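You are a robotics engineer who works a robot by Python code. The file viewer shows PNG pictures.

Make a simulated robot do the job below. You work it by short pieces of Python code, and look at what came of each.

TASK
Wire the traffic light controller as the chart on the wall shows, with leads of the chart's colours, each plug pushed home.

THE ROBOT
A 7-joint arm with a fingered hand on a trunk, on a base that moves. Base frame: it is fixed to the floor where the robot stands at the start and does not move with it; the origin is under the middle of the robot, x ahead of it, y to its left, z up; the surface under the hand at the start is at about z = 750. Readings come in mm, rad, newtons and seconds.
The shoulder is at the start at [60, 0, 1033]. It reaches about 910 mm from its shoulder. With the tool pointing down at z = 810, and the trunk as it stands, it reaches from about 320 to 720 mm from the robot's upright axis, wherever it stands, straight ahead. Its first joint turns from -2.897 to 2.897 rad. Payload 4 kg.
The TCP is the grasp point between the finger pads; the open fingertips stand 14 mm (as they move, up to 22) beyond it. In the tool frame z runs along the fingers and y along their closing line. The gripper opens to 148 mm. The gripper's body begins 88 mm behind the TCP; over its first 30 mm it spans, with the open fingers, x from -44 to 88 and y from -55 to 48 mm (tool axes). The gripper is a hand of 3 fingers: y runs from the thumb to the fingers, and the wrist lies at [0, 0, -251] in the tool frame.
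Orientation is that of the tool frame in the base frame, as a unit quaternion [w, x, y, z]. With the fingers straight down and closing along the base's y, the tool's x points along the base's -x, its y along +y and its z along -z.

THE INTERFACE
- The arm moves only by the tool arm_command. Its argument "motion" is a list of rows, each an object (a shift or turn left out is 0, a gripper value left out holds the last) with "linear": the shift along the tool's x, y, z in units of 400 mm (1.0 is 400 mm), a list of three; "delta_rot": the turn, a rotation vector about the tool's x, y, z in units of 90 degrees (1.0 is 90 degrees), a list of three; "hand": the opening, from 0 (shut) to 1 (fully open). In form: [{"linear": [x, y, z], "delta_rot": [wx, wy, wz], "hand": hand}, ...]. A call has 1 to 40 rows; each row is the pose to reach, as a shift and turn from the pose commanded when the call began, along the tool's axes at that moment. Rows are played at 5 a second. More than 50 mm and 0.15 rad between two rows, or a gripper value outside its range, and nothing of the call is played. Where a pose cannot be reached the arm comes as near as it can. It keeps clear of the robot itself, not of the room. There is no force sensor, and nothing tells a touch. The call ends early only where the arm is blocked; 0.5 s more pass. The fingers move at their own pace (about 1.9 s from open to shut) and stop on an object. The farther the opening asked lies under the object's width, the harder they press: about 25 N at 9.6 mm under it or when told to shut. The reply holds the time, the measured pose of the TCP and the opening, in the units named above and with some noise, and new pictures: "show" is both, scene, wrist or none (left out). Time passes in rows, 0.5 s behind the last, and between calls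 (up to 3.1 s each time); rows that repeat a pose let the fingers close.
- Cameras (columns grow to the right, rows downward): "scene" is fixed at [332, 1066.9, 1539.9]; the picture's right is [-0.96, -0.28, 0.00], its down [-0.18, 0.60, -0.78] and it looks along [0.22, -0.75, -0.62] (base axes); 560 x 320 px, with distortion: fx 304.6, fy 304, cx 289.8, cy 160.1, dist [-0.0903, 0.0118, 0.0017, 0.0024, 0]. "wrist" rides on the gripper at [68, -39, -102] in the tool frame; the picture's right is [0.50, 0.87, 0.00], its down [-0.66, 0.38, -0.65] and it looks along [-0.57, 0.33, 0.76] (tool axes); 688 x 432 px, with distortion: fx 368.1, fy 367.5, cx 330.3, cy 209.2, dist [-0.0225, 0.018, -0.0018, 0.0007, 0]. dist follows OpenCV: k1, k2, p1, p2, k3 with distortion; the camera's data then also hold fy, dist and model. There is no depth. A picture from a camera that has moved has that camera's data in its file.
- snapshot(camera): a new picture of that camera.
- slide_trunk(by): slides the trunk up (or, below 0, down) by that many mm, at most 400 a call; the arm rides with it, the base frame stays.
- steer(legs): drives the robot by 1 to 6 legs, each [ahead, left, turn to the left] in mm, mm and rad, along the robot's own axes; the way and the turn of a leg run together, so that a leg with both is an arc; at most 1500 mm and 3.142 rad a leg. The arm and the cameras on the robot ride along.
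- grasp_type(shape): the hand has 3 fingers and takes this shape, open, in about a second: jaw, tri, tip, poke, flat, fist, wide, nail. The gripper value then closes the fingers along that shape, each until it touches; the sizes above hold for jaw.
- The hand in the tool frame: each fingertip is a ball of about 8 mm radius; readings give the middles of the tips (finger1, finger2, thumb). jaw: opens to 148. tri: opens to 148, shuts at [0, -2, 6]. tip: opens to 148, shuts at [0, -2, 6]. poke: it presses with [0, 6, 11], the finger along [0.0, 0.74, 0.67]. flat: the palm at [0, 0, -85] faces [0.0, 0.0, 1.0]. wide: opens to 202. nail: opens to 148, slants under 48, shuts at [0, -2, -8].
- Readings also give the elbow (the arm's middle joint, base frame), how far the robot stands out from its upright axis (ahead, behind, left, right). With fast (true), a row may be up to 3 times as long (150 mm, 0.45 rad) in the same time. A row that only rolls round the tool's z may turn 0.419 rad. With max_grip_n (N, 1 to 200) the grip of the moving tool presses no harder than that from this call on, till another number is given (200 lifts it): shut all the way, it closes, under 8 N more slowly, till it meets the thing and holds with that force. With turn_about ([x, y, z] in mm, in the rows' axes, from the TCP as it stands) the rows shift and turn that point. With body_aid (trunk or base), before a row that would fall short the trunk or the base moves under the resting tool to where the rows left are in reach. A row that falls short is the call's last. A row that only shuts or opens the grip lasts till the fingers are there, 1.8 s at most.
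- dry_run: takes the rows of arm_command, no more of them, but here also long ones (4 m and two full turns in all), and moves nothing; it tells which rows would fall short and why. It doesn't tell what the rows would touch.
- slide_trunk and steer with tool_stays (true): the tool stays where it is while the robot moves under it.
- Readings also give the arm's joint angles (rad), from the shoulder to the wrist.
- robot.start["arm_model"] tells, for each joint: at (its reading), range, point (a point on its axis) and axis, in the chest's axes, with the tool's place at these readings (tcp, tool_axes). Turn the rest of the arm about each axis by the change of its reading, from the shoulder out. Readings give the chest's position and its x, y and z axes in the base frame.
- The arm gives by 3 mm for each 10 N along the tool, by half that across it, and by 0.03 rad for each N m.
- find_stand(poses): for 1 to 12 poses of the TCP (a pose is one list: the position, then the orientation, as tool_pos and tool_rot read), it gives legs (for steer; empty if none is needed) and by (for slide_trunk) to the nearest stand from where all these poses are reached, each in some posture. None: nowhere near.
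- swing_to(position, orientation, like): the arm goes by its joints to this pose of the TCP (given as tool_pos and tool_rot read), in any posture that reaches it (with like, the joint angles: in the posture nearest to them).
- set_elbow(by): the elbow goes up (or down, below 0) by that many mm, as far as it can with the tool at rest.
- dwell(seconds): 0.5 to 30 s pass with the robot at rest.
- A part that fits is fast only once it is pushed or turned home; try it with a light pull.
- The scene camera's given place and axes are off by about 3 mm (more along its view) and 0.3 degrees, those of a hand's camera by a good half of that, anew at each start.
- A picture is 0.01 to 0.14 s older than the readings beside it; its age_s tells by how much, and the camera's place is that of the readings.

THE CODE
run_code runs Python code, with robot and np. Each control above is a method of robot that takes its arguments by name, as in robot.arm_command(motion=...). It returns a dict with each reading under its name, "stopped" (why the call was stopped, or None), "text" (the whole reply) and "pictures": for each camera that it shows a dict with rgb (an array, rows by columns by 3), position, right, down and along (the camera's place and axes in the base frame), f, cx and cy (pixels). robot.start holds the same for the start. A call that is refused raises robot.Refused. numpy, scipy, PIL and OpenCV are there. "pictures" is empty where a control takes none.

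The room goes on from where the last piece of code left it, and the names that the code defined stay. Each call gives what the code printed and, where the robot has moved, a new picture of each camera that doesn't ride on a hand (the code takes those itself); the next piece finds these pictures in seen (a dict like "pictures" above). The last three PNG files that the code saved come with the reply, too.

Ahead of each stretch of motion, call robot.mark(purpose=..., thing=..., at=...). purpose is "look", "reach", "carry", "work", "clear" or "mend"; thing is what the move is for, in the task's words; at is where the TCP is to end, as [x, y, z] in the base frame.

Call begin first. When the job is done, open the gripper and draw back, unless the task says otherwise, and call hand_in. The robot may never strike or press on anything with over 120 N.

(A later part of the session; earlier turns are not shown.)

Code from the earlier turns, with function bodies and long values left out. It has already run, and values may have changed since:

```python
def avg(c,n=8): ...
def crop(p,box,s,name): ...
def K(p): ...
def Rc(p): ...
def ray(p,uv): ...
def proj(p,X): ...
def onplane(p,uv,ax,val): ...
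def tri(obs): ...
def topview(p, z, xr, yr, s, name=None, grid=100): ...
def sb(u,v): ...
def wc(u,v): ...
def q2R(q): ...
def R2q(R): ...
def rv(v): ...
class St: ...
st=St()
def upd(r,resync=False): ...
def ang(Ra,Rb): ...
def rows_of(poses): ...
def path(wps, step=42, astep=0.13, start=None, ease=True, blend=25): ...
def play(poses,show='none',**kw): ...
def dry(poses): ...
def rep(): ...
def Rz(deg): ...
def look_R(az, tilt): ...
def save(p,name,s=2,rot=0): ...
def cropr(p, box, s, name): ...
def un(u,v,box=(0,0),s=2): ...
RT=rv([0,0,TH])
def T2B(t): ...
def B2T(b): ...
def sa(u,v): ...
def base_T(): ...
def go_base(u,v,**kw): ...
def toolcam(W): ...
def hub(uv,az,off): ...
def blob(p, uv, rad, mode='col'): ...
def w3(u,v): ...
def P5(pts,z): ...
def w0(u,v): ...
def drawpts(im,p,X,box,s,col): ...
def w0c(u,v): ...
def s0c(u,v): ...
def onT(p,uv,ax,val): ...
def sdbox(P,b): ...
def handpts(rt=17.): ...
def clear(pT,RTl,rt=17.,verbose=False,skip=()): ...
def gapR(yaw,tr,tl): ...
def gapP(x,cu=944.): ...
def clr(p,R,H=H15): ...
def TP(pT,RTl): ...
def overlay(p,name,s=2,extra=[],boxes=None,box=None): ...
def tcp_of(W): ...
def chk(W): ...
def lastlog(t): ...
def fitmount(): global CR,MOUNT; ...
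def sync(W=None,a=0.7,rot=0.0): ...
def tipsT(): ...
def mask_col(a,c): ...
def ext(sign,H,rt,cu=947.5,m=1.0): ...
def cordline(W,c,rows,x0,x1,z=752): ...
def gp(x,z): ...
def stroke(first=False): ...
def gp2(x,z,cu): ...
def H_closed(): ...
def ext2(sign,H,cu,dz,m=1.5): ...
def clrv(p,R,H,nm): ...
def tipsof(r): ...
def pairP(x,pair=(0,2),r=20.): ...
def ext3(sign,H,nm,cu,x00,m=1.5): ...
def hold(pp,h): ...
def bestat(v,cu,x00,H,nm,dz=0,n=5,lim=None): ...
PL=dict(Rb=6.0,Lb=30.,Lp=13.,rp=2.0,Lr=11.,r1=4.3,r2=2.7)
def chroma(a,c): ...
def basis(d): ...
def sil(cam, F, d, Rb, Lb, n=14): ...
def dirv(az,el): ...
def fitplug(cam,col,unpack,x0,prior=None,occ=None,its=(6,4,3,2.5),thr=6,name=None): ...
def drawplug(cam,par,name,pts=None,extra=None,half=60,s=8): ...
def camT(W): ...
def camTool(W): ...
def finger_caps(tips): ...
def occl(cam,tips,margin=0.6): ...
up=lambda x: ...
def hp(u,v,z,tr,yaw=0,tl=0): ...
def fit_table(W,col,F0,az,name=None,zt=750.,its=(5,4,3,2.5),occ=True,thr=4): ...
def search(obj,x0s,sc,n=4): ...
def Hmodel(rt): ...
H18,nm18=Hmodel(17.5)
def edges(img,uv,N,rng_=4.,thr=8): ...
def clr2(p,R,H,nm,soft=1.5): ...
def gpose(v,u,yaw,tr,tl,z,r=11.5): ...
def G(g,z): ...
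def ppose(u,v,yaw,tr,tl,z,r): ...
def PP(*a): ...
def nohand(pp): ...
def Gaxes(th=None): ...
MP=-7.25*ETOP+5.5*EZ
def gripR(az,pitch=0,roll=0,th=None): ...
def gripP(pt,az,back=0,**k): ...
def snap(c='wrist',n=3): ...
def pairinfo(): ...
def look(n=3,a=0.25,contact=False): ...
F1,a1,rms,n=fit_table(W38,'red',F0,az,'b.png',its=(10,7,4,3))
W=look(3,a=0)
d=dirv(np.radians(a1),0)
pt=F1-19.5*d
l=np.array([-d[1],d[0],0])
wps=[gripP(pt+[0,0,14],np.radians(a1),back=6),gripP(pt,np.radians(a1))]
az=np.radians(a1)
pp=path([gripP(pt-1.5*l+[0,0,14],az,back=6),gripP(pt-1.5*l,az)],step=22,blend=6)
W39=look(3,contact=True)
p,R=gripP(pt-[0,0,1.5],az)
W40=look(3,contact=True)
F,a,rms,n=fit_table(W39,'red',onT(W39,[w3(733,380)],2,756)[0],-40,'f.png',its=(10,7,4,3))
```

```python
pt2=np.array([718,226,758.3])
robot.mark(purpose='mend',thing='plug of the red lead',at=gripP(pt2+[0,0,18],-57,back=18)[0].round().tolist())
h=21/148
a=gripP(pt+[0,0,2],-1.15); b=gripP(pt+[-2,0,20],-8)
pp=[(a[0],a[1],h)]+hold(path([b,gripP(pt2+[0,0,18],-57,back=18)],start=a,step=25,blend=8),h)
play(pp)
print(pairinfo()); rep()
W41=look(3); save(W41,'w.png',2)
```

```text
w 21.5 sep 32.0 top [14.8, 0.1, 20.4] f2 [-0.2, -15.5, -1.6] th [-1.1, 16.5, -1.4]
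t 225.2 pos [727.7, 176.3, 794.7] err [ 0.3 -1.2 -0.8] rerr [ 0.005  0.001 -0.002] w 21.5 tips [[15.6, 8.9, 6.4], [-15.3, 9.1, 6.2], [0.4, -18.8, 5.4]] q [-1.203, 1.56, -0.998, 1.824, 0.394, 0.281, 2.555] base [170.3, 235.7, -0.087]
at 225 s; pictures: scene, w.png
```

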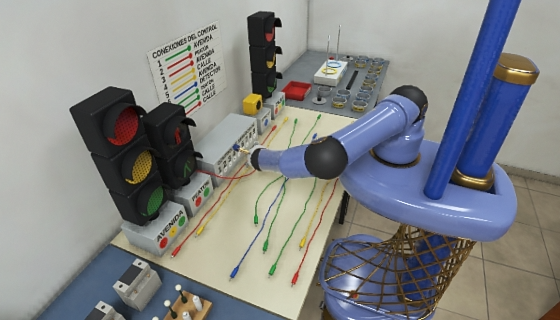

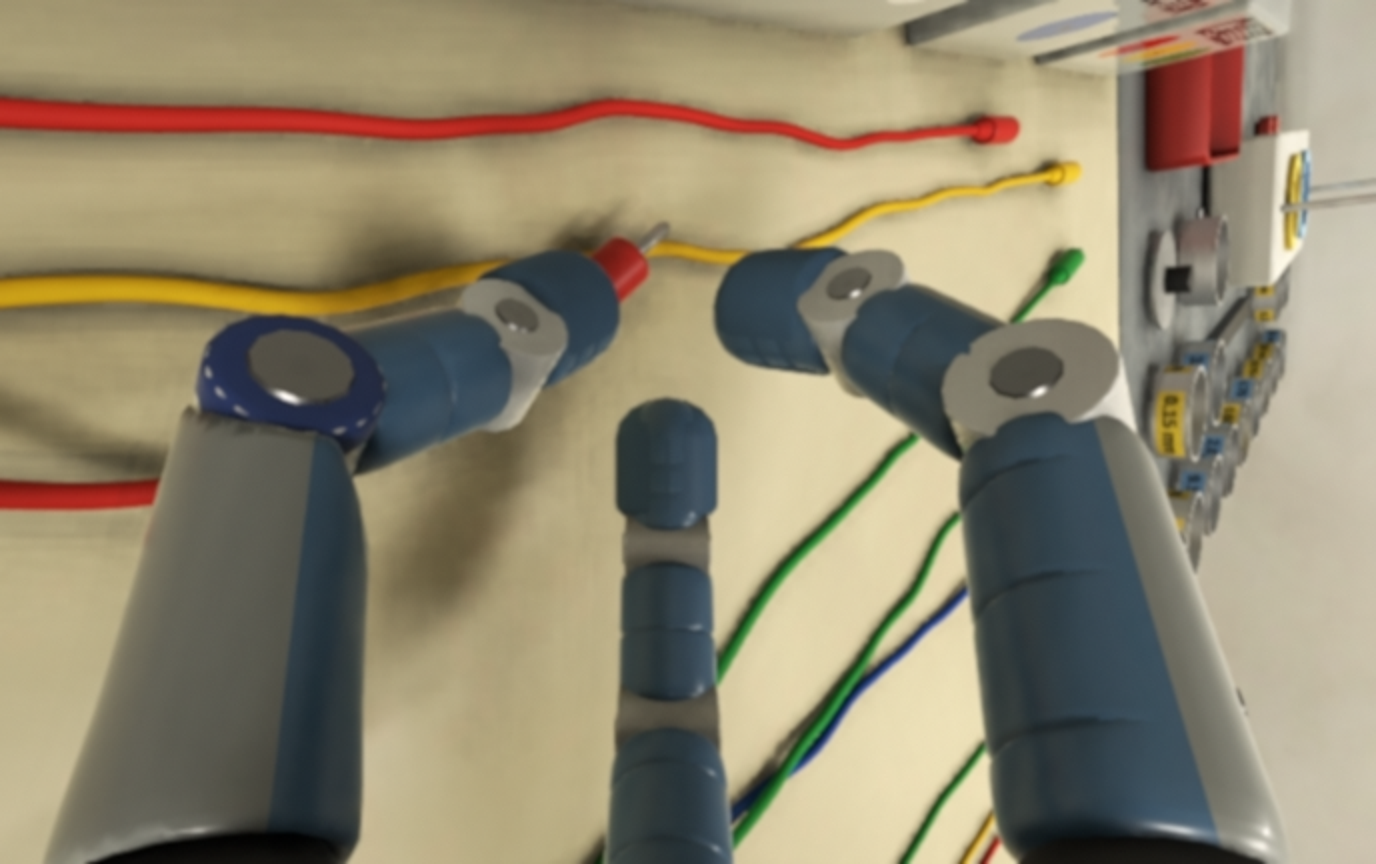

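```python
Y=onT(W41,[w3(*q) for q in [(200,291),(320,302),(400,292),(480,272),(670,250),(730,258)]],2,752.4); print(Y.round(1))
for z in (756,759,761,763): print(z,onT(W41,[w3(632,256),w3(664,230)],2,z).round(1).tolist())
print(tri([(W41,np.array(w3(664,230))),(W39,np.array(w3(769,391)))]), B2T(tri([(W41,np.array(w3(664,230))),(W39,np.array(w3(769,391)))])[0]))
crop(W41,(270,90,360,170),10,'w.png')
cam=camT(W41); oc=occl(camTool(W41),W41['tips'],0.8)
for el in (0,8,12,16):
    e=np.radians(el)
    un=lambda x:(np.array([x[0],x[1],750+5.95*np.cos(e)+26.8*np.sin(e)]),dirv(x[2],e),5.95,26.8)
    x,rms,n=fitplug(cam,'red',un,[*onT(W41,[w3(628,260)],2,756+26.8*np.sin(e))[0][:2],np.radians(-57)],occ=oc,its=(8,5,3,3),thr=4,name='f.png' if el==12 else None)
    F,dd=un(x)[:2]; print(el,F.round(1),np.degrees(x[2]).round(1),rms,n,'tip px',proj(cam,[F+13.5*dd])[0].round(1),w3(665,229))
```

```text
[[735.9 294.2 752.4]
 [731.2 276.6 752.4]
 [730.6 261.6 752.4]
 [731.8 243.6 752.4]
 [729.4 186.9 752.4]
 [724.3 163.2 752.4]]
756 [[729.6, 204.0, 756.0], [734.5, 191.8, 756.0]]
759 [[729.7, 206.9, 759.0], [734.4, 195.0, 759.0]]
761 [[729.8, 208.9, 761.0], [734.4, 197.1, 761.0]]
763 [[729.8, 210.8, 763.0], [734.3, 199.2, 763.0]]
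(array([748.85620893, 138.25222849, 765.39627916]), [array([ 0.1, -0. ]), array([-0.1, -0. ])]) [734.314544   201.6964323  765.39627916]
0 [729.1 206.  756. ] -63.5 0.42469649551610567 17 tip px [328.6 113.9] (332.25, 114.25)
8 [729.3 208.9 759.6] -62.7 0.20373765793330967 17 tip px [332.3 112.4] (332.25, 114.25)
12 [729.4 210.2 761.4] -61.9 0.2786442506875814 17 tip px [334.1 111.5] (332.25, 114.25)
16 [729.5 211.5 763.1] -61.1 0.43854193559685445 17 tip px [335.9 110.7] (332.25, 114.25)
at 225 s; pictures: w.png, f.png
```

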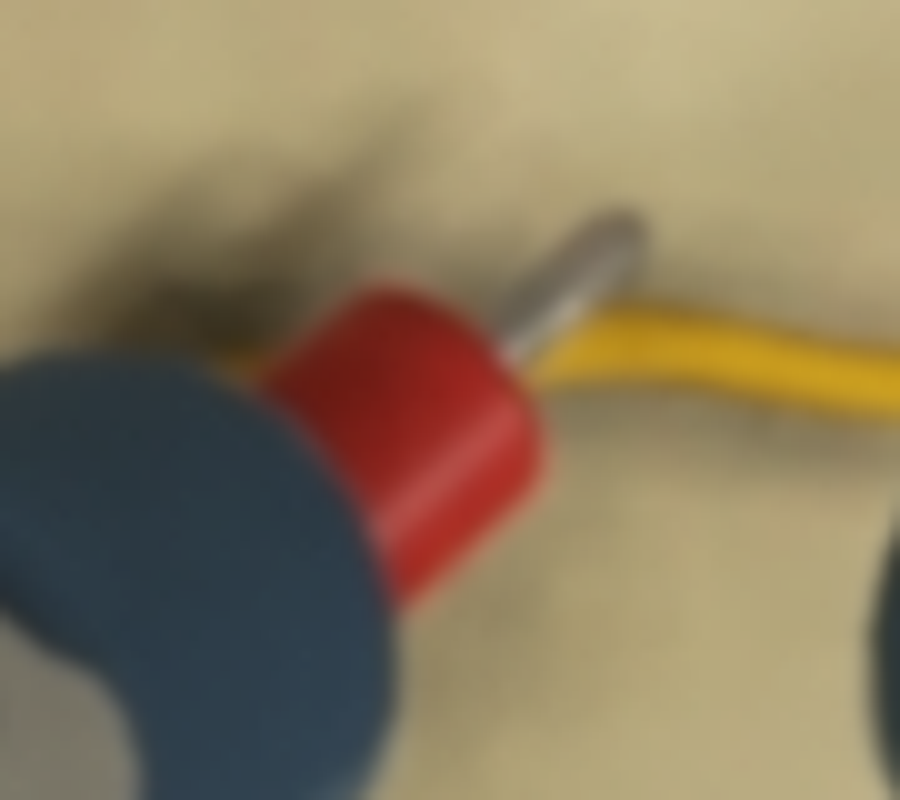

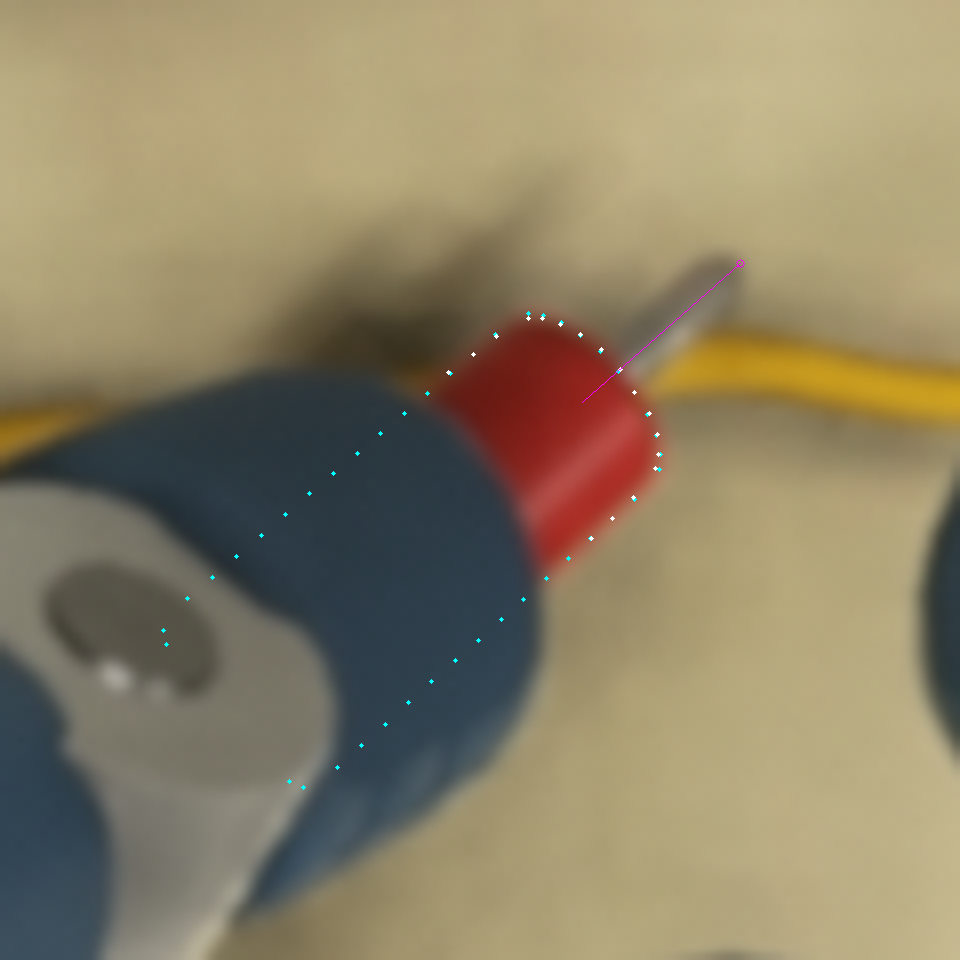

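```python
F=np.array([729.4,209.7,760.8]); d=dirv(np.radians(-60.5),np.radians(10.5)); pt=F-19.5*d; print(pt); pt[2]=761.5
k=dict(pitch=3,roll=10)
p,R=gripP(pt,-60.5,**k); P=B2T(p+H18[:,:3]@R.T); zz=P[:,2]-H18[:,3]
for nm in set(nm18): print(nm,zz[nm18==nm].min().round(1))
print(clr(B2T(p),RT.T@R,H18))
robot.mark(purpose='mend',thing='plug of the red lead',at=p.round().tolist())
pp=path([gripP(pt+[0,0,12],-60.5,back=4,**k),(p,R)],step=16,blend=5)
print(len(pp),max(np.degrees(ang(st.R,q[1])) for q in pp))
play(nohand(pp)); print(pairinfo()); print(tipsT())
W42=look(3,contact=True); save(W42,'w.png',2)
```

```text
[719.9585313  226.38773943 757.24640725]
f1 773.7
th 755.1
palm 774.7
f2 748.9
wrist 854.6
cam 852.2
42.29095410835651
4 10.925230382814888
w 21.0 sep 32.0 top [14.8, 0.1, 20.4] f2 [-0.8, -15.5, 0.8] th [-1.1, 16.5, -1.4]
[[724.  213.6 785. ]
 [706.4 220.3 762.3]
 [733.9 236.4 765.5]]
at 226 s; pictures: scene, w.png
```

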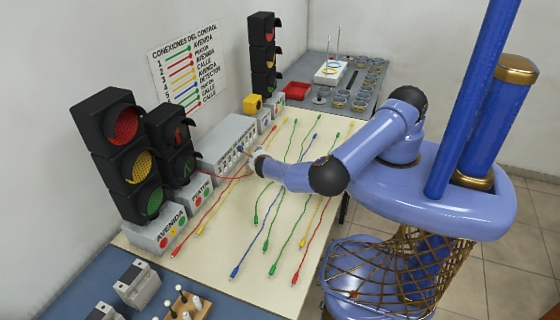

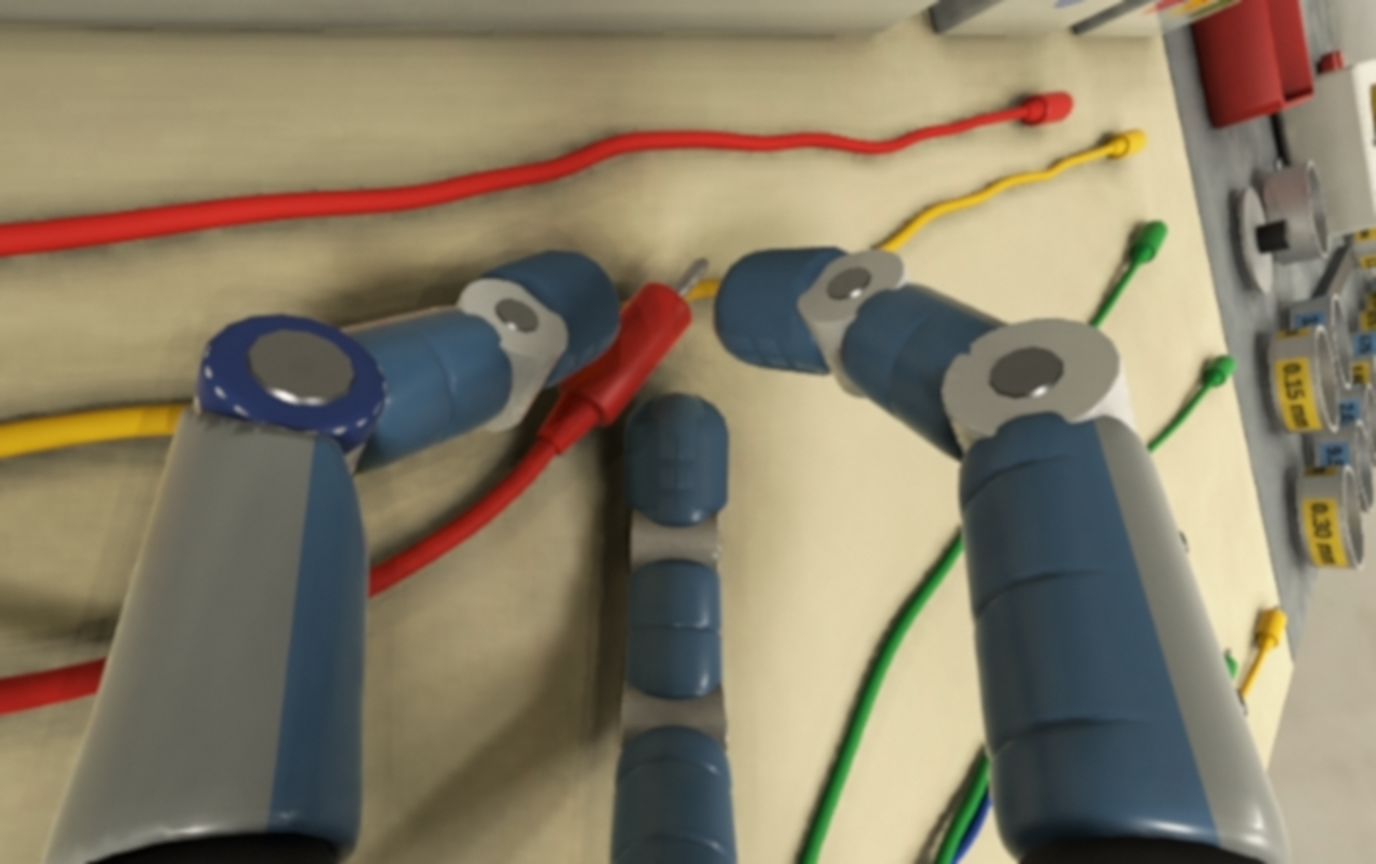

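```python
print(W42['res']); rep(); print(W41['res'],W39['res'],W40['res'])
ct=camTool(W42); A=Gaxes(); oc=occl(ct,W42['tips'],0.8)
def G2t(x): return MP+A@np.array(x)
def un_h(x): return (G2t(x[:3]),A@dirv(x[3],x[4]),PL['Rb'],PL['Lb'])
x,rms,n=fitplug(ct,'red',un_h,[19.5,0,-1,0,0.1],occ=oc,its=(8,5,3,3),thr=4,name='f.png'); print(x[:3].round(1),np.degrees(x[3:]).round(1),rms,n)
```

```text
[0.32767942 0.74289597 2.59815284]
t 226.4 pos [735.1, 165.2, 773.1] err [0.3 0.9 2.7] rerr [-0.002  0.005 -0.001] w 21.0 tips [[15.6, 8.9, 6.4], [-13.8, 9.9, 4.4], [0.4, -18.8, 5.4]] q [-1.23, 1.716, -1.03, 1.789, 0.553, 0.243, 2.684] base [170.3, 235.7, -0.087]
[ 0.30821339 -0.6516376   0.21504829] [-0.35374659  1.26515132  4.49253672] [-0.09070416  0.55428413  3.55711104]
[17.5  0.3 -2.9] [-4.1  1.4] 0.12129051350688565 30
at 226 s; pictures: f.png
```

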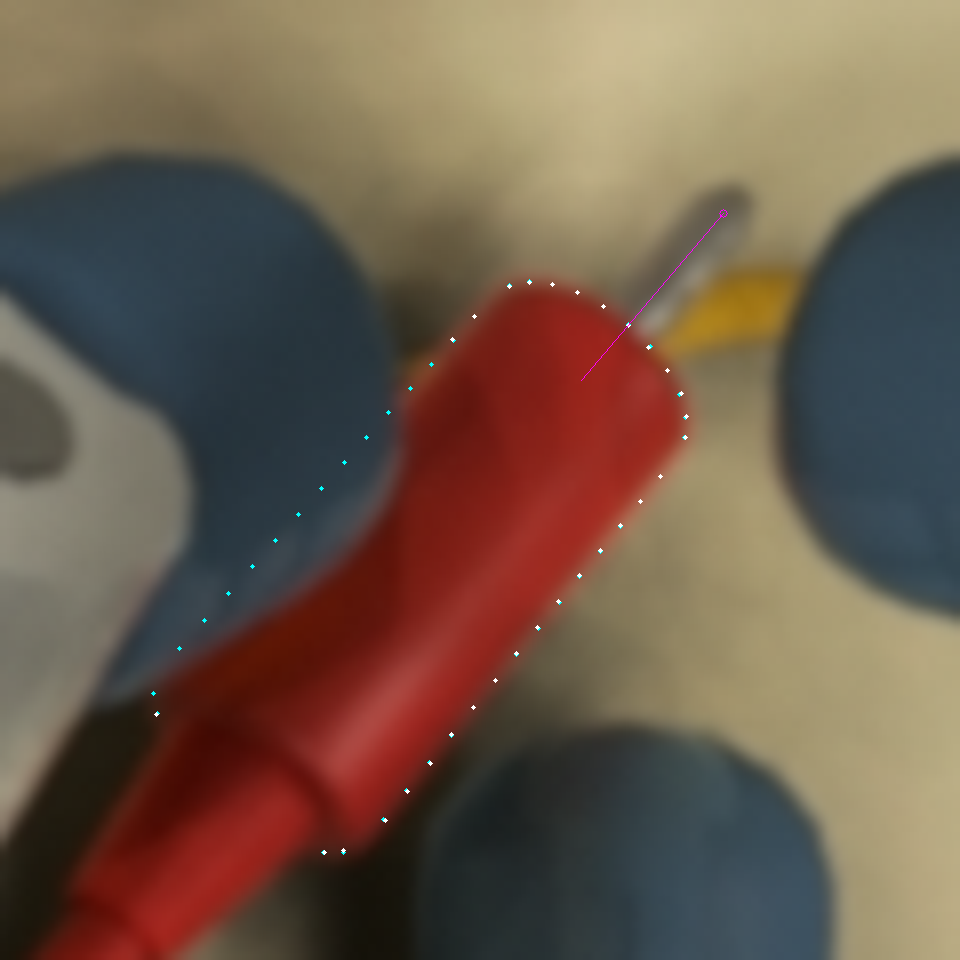

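```python
p,R=gripP(pt-[0,0,0.7],-60.5,**k)
play([(p,R,0.0)],max_grip_n=25)
print(pairinfo()); rep()
W43=look(3,contact=True); save(W43,'w.png',2); print(W43['res'])
def inhand(W,col,x0=(19,0,-3,0,0),name='f.png',its=(8,5,3,3),prior=None):
    ct=camTool(W); oc=occl(ct,W['tips'],0.8)
    x,rms,n=fitplug(ct,col,un_h,list(x0),occ=oc,its=its,thr=4,name=name,prior=prior); print('in hand F',x[:3].round(1),'az,el',np.degrees(x[3:]).round(1),'rms',round(rms,2),n); return x
x=inhand(W43,'red',x)
```

```text
w 7.1 sep 25.1 top [8.4, 0.5, 9.1] f2 [2.4, -12.2, 1.8] th [0.5, 12.6, -1.2]
t 227.5 pos [736.3, 163.8, 770.6] err [ 1.5 -0.5  0.9] rerr [-0.002  0.006  0.001] w 7.1 tips [[4.6, 2.1, 7.4], [-9.9, 8.4, 6.5], [-0.6, -14.9, 6.6]] q [-1.232, 1.721, -1.028, 1.785, 0.553, 0.243, 2.688] base [170.3, 235.6, -0.087]
[ 1.69358696 -0.03455789  1.00942244]
in hand F [-17.   23.8  35. ] az,el [-73.3  28.7] rms 0.0 2
at 227 s; pictures: scene, w.png, f.png
```

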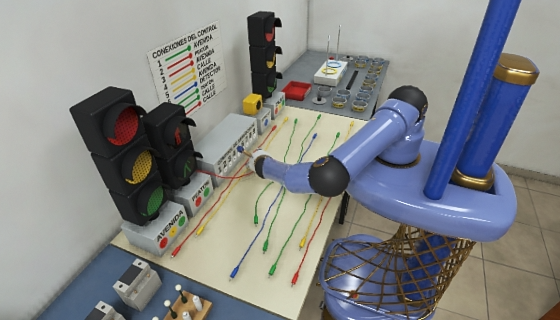

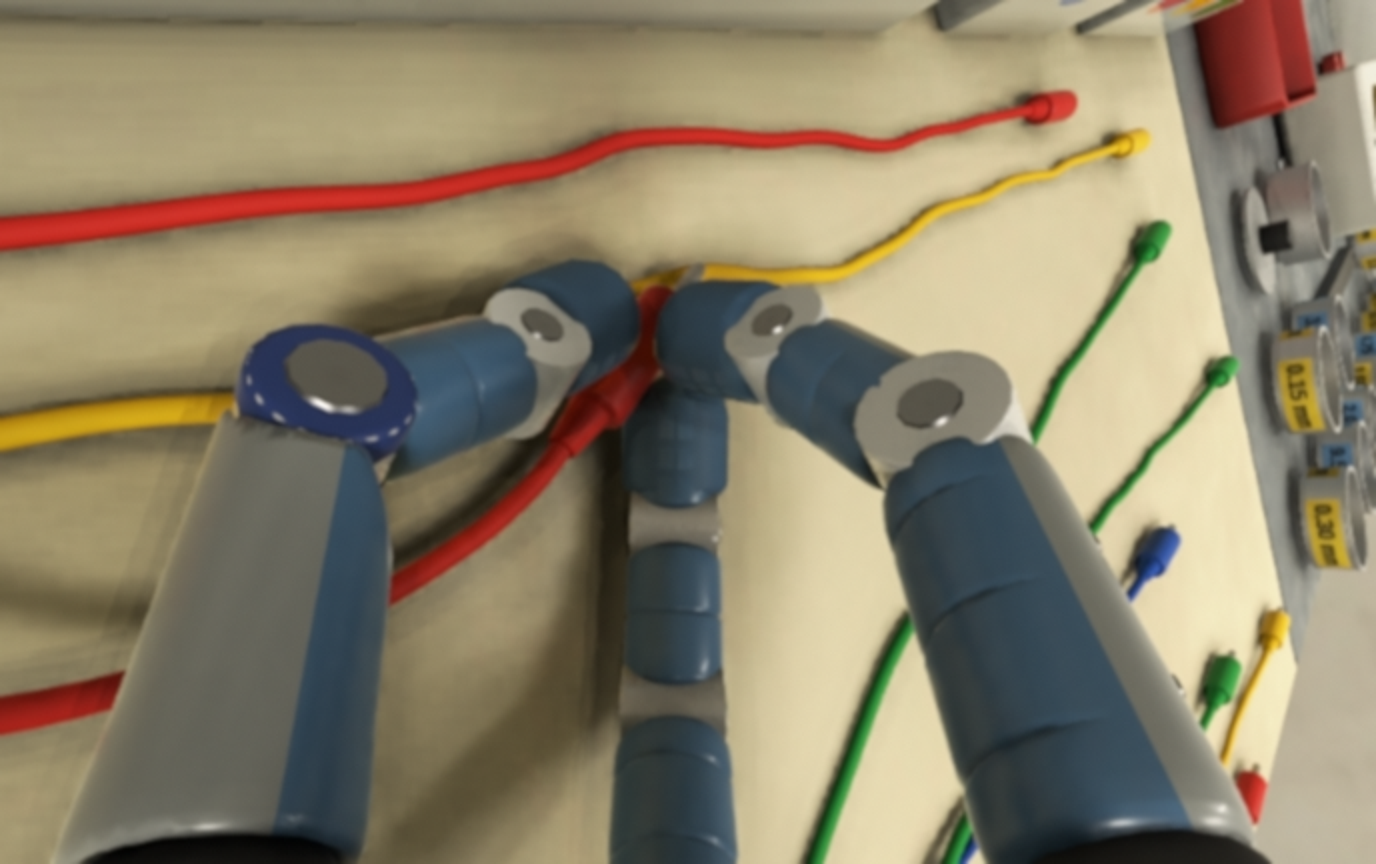

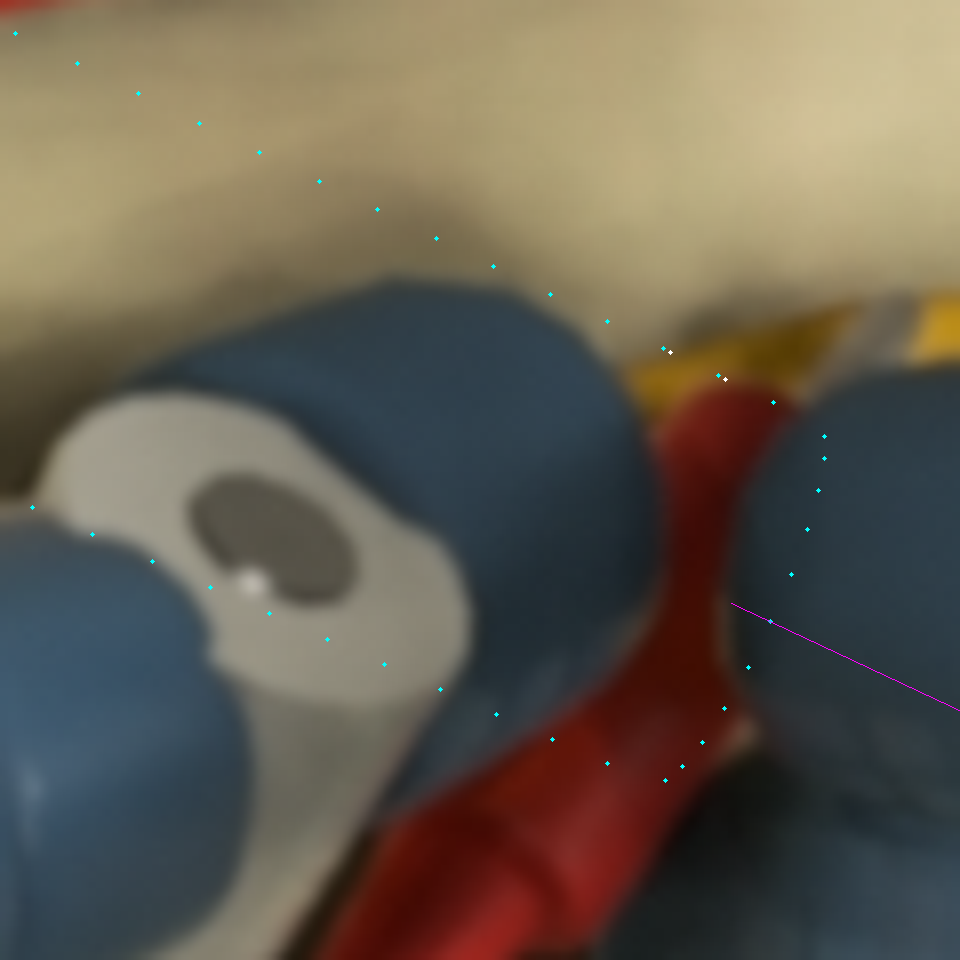

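```python
p,R=gripP(pt+[0,0,25],-64,pitch=3,roll=5)
robot.mark(purpose='carry',thing='red lead',at=p.round().tolist())
play(nohand(path([(p,R)],step=10)))
print(pairinfo()); rep()
W44=look(3); save(W44,'w.png',2); crop(W44,(250,100,410,250),7,'c.png')
```

```text
w 0.2 sep 11.5 top [6.3, -0.5, 9.2] f2 [2.0, -5.0, 2.1] th [1.4, 6.4, 3.6]
t 228.7 pos [734.8, 164.6, 796.6] err [-0.8 -0.1  1.1] rerr [0.002 0.004 0.002] w 0.2 tips [[3.1, 2.4, 5.6], [-6.3, 2.1, 6.0], [0.2, -7.3, 4.7]] q [-1.21, 1.669, -1.077, 1.745, 0.503, 0.4, 2.635] base [170.3, 235.7, -0.087]
at 229 s; pictures: scene, w.png, c.png
```

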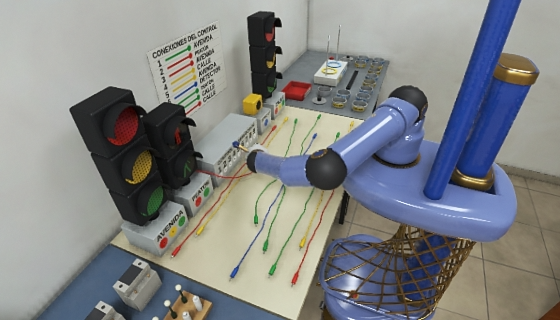

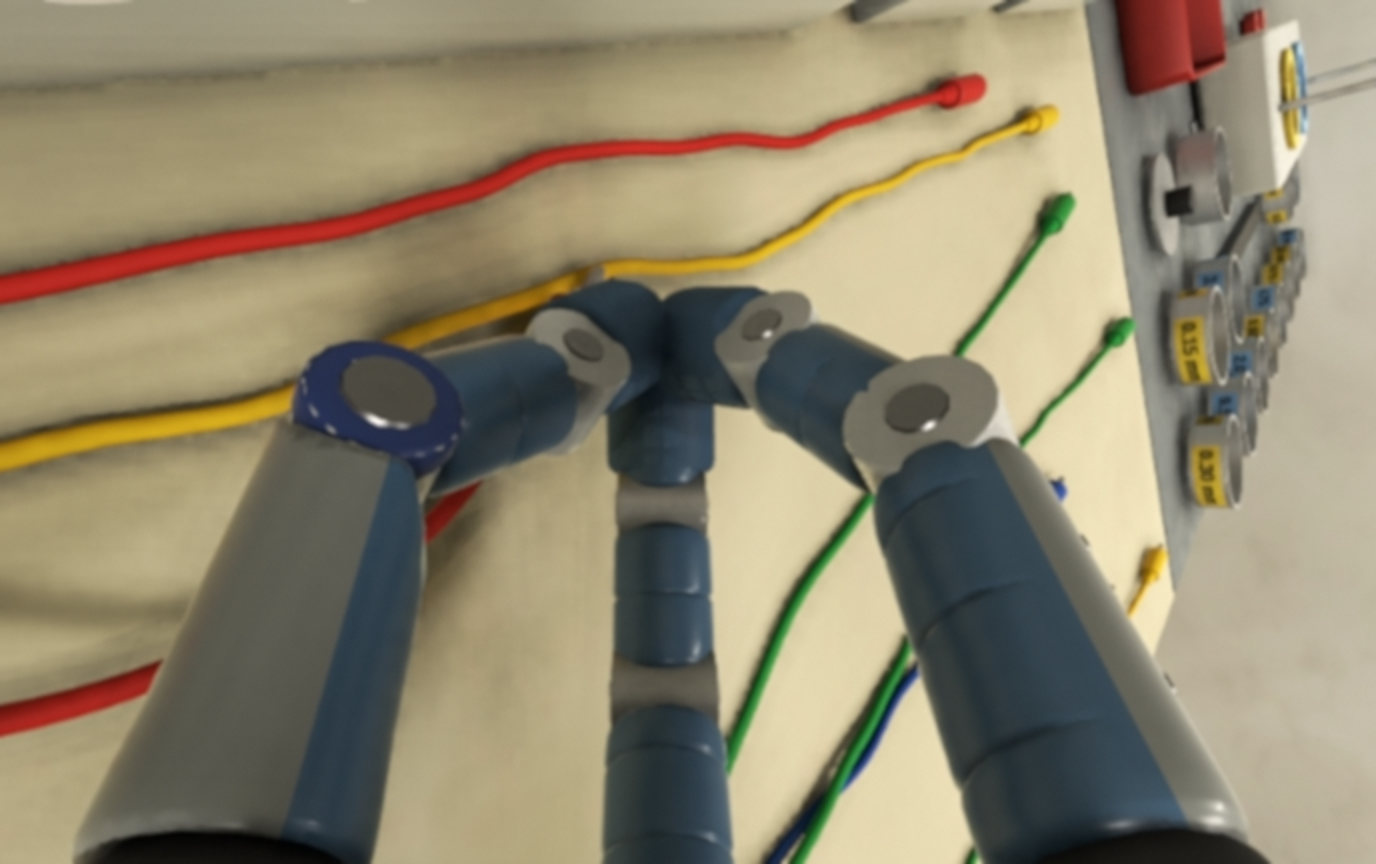

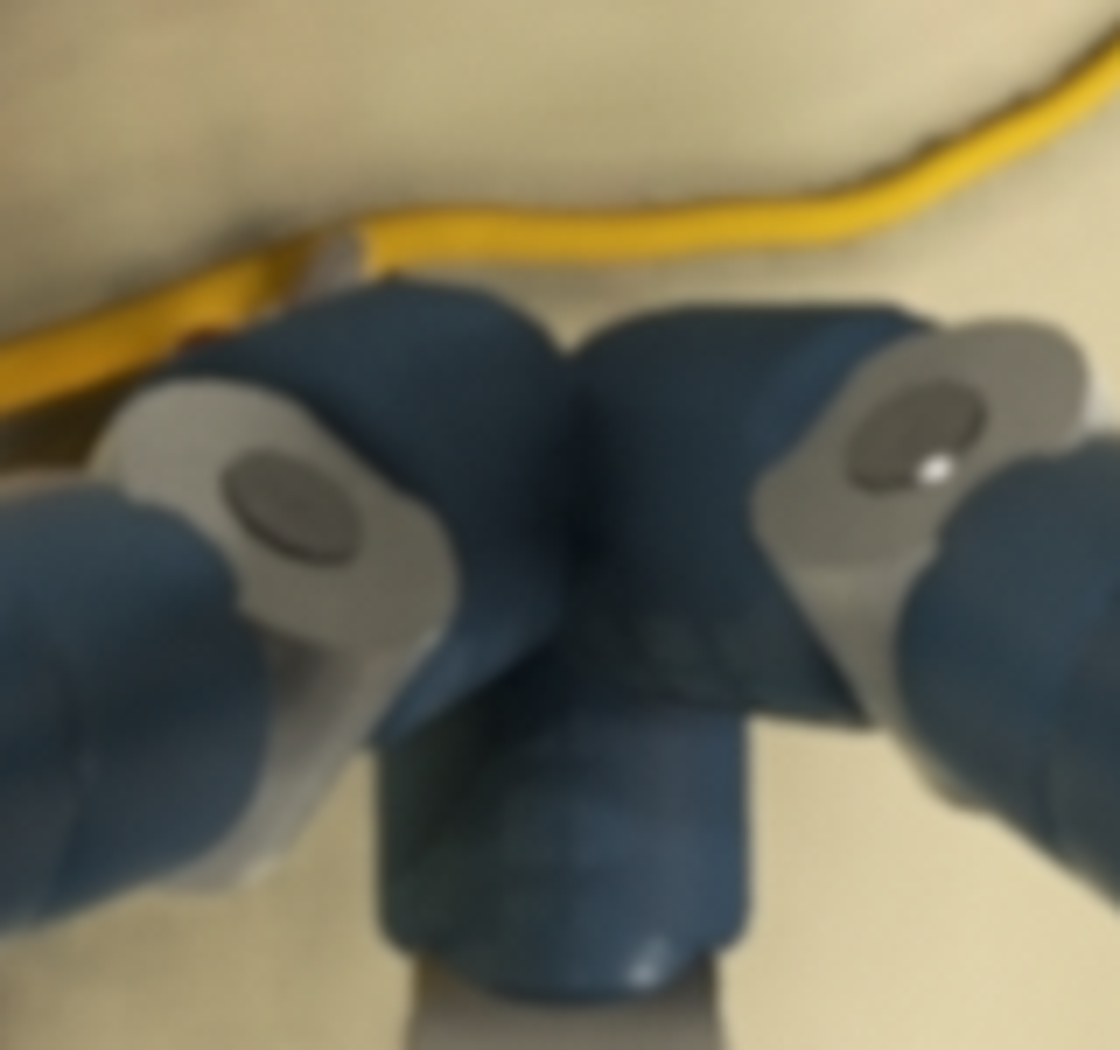

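```python
robot.mark(purpose='mend',thing='plug of the red lead',at=gripP(pt+[0,0,15],-64)[0].round().tolist())
p,R=gripP(pt+[-3,4,13],-64)
play([(p,R,21/148)]*1,max_grip_n=200)
print(pairinfo()); rep()
W45=look(3); save(W45,'w.png',2); crop(W45,(250,100,410,250),7,'c.png')
```

```text
w 14.8 sep 23.3 top [10.6, 0.7, 17.1] f2 [-0.2, -10.6, -0.2] th [-0.1, 12.8, -0.5]
t 229.4 pos [734.0, 169.6, 783.9] err [0.2 0.8 0.3] rerr [-0.001  0.001  0.002] w 14.8 tips [[11.5, 5.8, 4.7], [-11.8, 5.4, 5.4], [-0.3, -14.9, 5.7]] q [-1.164, 1.639, -1.047, 1.695, 0.471, 0.454, 2.571] base [170.3, 235.7, -0.087]
at 229 s; pictures: scene, w.png, c.png
```

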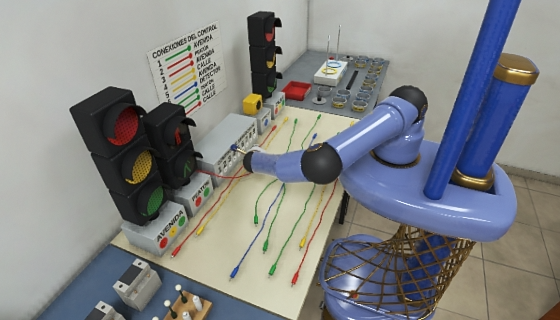

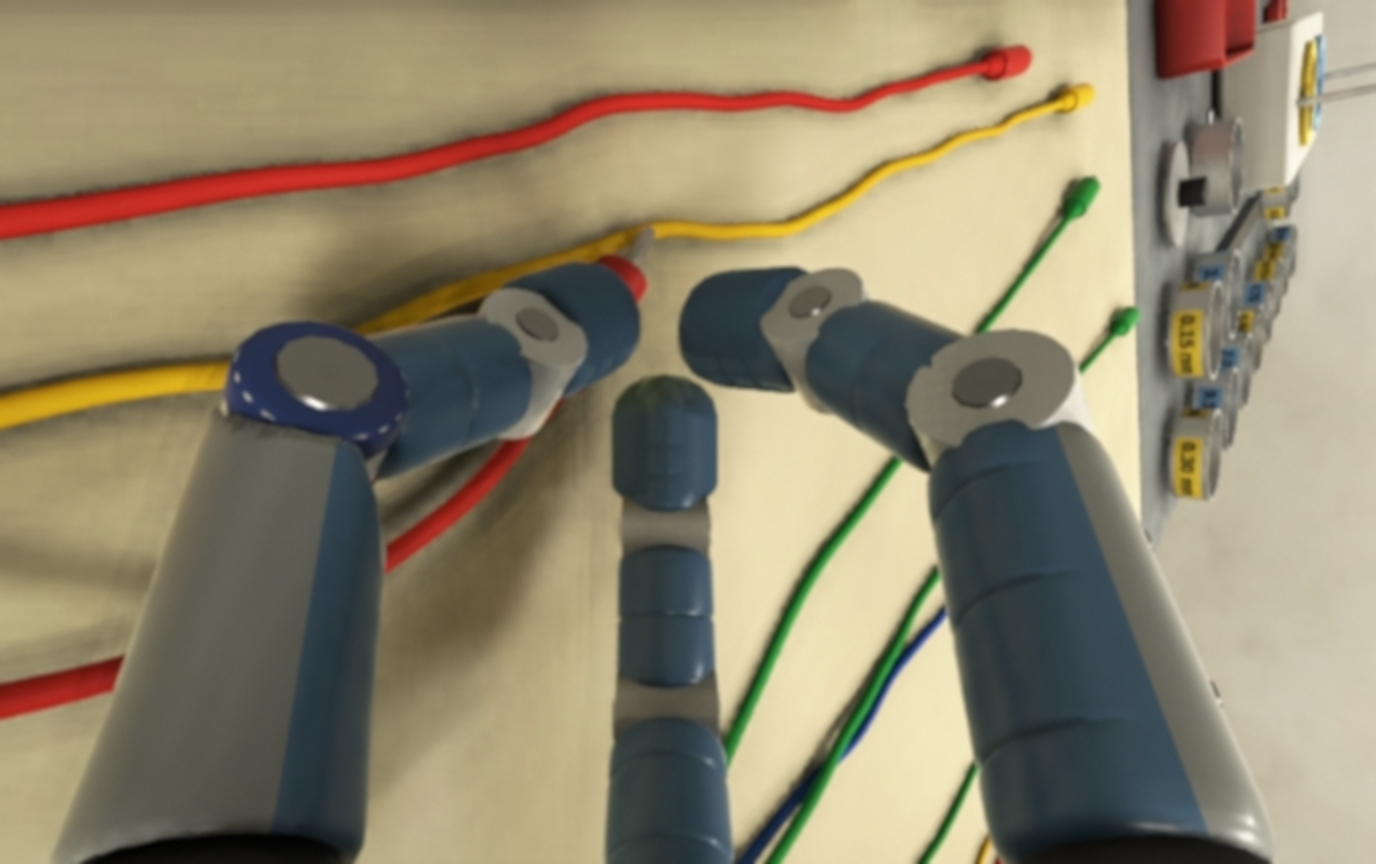

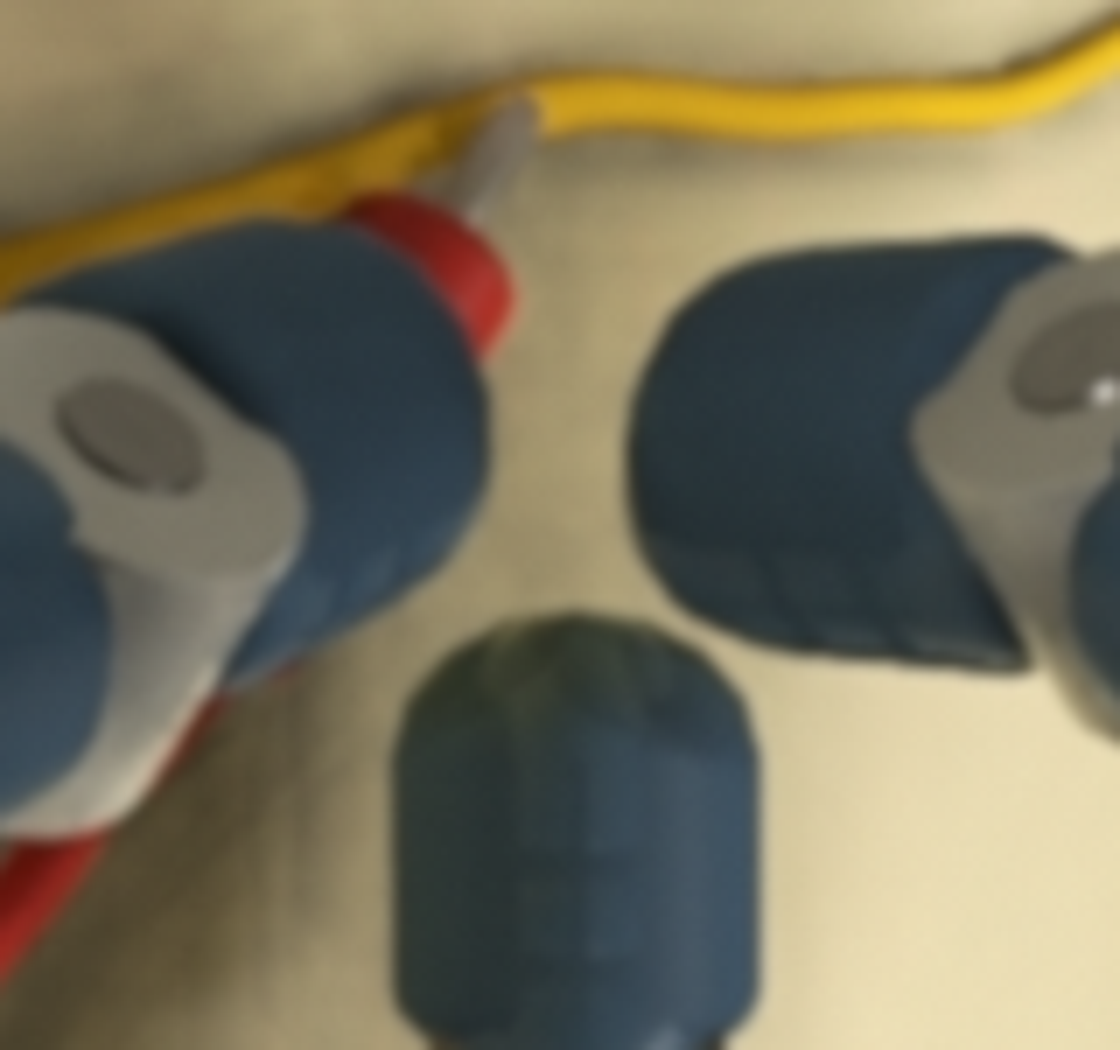

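```python
print(onT(W45,[w3(*q) for q in [(100,388),(220,375),(400,315),(500,283),(600,250),(680,230)]],2,752.4).round(1))
print(onT(W45,[w3(*q) for q in [(50,685),(390,557),(460,503),(510,452)]],2,752.4).round(1))
tip=onT(W45,[w3(646,229)],2,756)[0]; print('tip',tip.round(1), onT(W44,[w3(599,268)],2,756)[0].round(1))
F,a,rms,n=fit_table(W45,'red',onT(W45,[w3(625,272)],2,756)[0],-60,'f.png',its=(6,4,3)); print(F,a,rms,n)
print(np.degrees(np.arctan2(*(tip-F)[1::-1])),np.linalg.norm(tip-F))
r=robot.snapshot(camera='wrist'); print({k:r[k] for k in r if k not in('pictures','text')})
```

```text
[[740.8 301.9 752.4]
 [737.5 288.1 752.4]
 [737.4 258.5 752.4]
 [737.2 237.2 752.4]
 [737.  210.5 752.4]
 [735.5 184.4 752.4]]
[[707.3 321.3 752.4]
 [699.4 275.4 752.4]
 [701.9 259.8 752.4]
 [706.1 246.5 752.4]]
tip [738.5 199.1 756. ] [738.3 198.6 756. ]
[730.54181264 209.32229727 755.95      ] -63.92531094465801 0.23877270912810847 11
-51.92021813183246 12.965428928181154
{'stopped': None, 'taken': ''}
at 229 s; pictures: f.png
```

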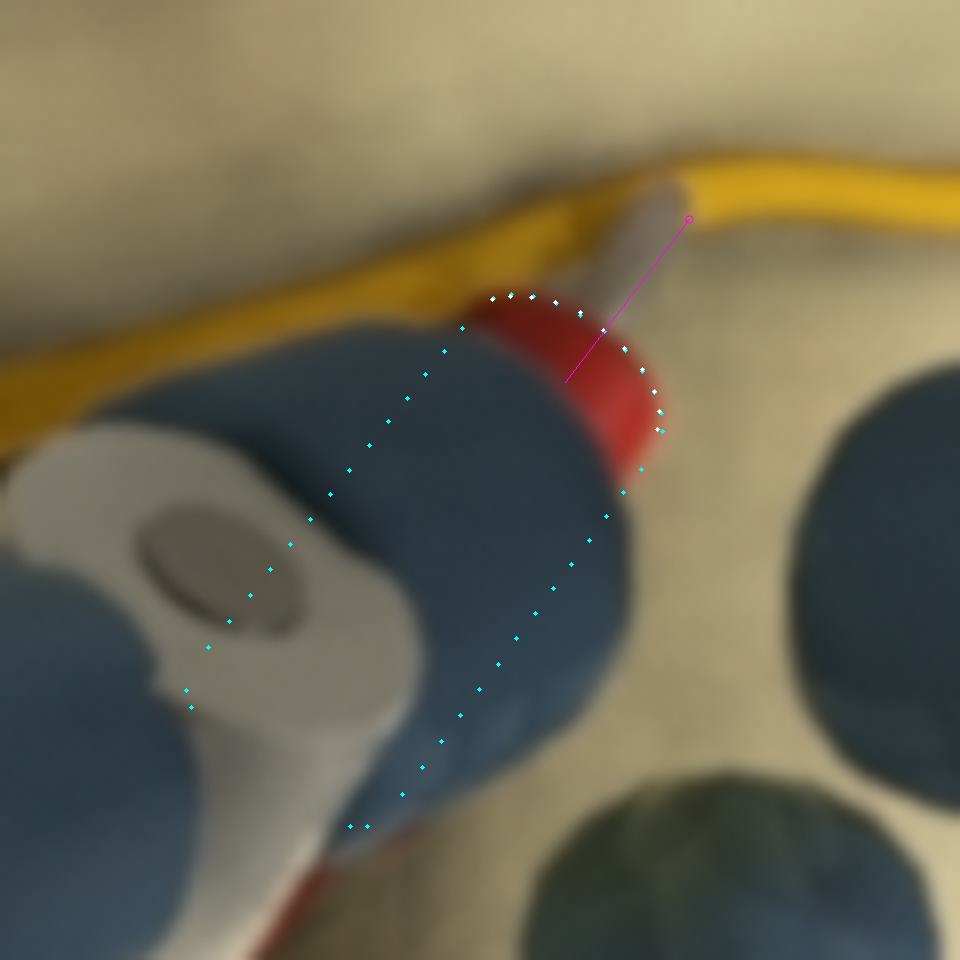

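```python
F=np.array([730.5,210.2,756]); az=-55.5; d=dirv(np.radians(az),0); l=np.array([-d[1],d[0],0]); pt=F-20.5*d; pt[2]=758.8
robot.mark(purpose='mend',thing='plug of the red lead',at=gripP(pt,az)[0].round().tolist())
pp=path([gripP(pt-1.2*l+[0,0,10],az),gripP(pt-1.2*l,az)],step=10,blend=3)
play(nohand(pp)); print(pairinfo()); print(tipsT())
W46=look(3,contact=True); save(W46,'w.png',2); print(W46['res']); x=inhand(W46,'red',(20,1,-3,0,0))
```

```text
w 21.8 sep 31.1 top [15.0, 0.0, 20.9] f2 [-0.5, -16.3, -0.9] th [-1.6, 14.8, -0.3]
[[728.1 214.9 780.5]
 [705.9 218.4 758.7]
 [730.9 236.9 759.3]]
[1.43190039 0.50381637 1.27412785]
in hand F [18.9 -0.4 -1.6] az,el [-6.  -2.9] rms 0.16 23
at 231 s; pictures: scene, w.png, f.png
```

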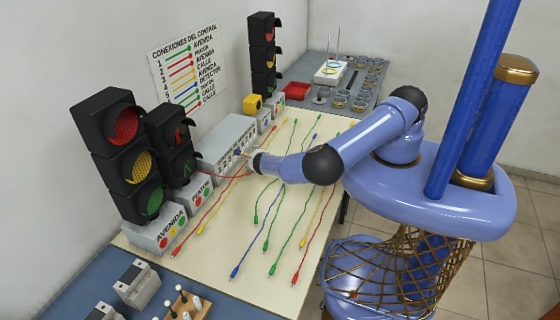

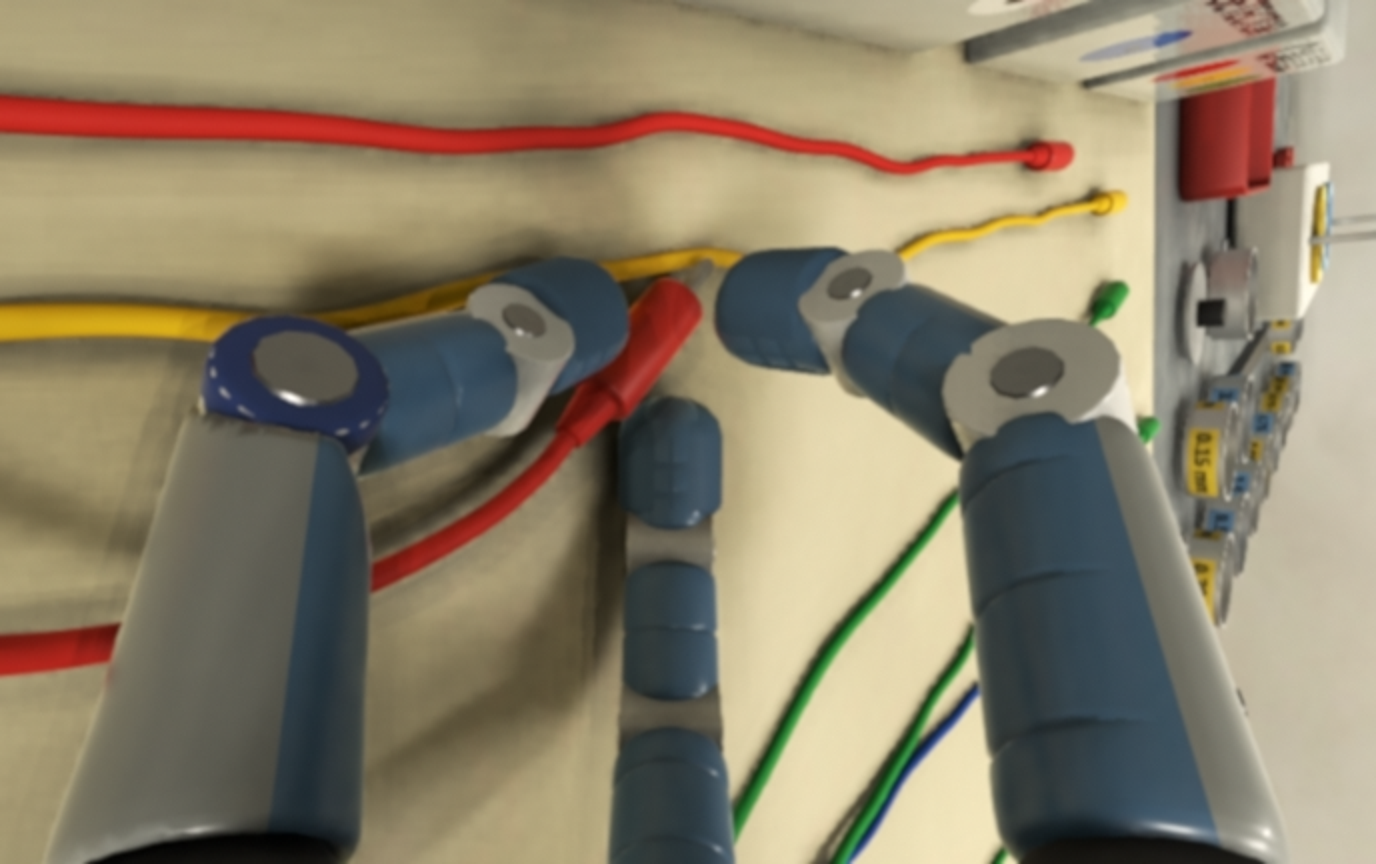

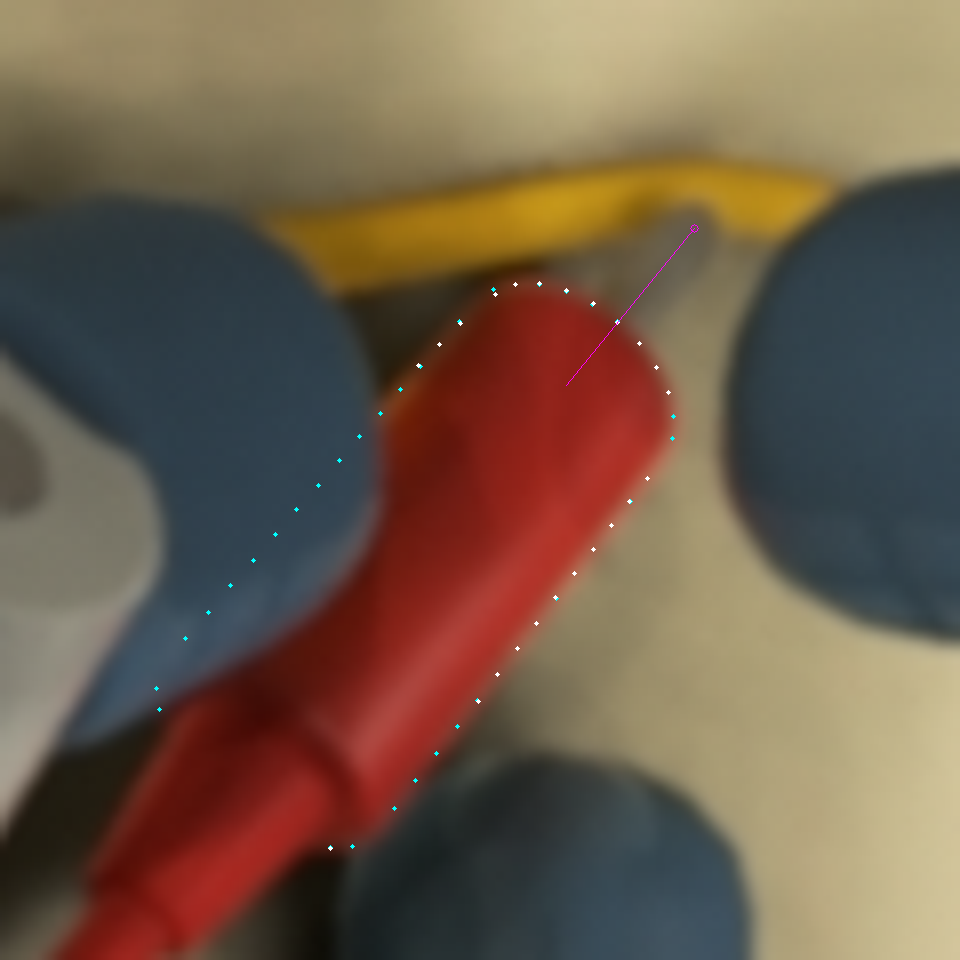

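```python
p,R=gripP(pt-[0,0,1.2],az-2)
play([(p,R,5/148)]*3)
print(pairinfo()); rep()
W47=look(3,contact=True); crop(W47,(250,100,410,250),7,'c.png'); print(W47['res'])
```

```text
w 10.8 sep 21.3 top [2.3, -0.0, 11.5] f2 [2.4, -11.0, 6.4] th [0.8, 9.7, 1.5]
t 232.0 pos [734.0, 165.4, 767.1] err [-1.4  0.1  0.4] rerr [-0.002 -0.002  0.001] w 10.8 tips [[3.1, 1.8, 1.0], [-6.0, 9.2, 3.9], [0.0, -11.2, 5.3]] q [-1.175, 1.655, -1.002, 1.756, 0.485, 0.286, 2.527] base [170.3, 235.7, -0.087]
[-1.43838369  0.27393793  0.82502518]
at 232 s; pictures: scene, c.png
```

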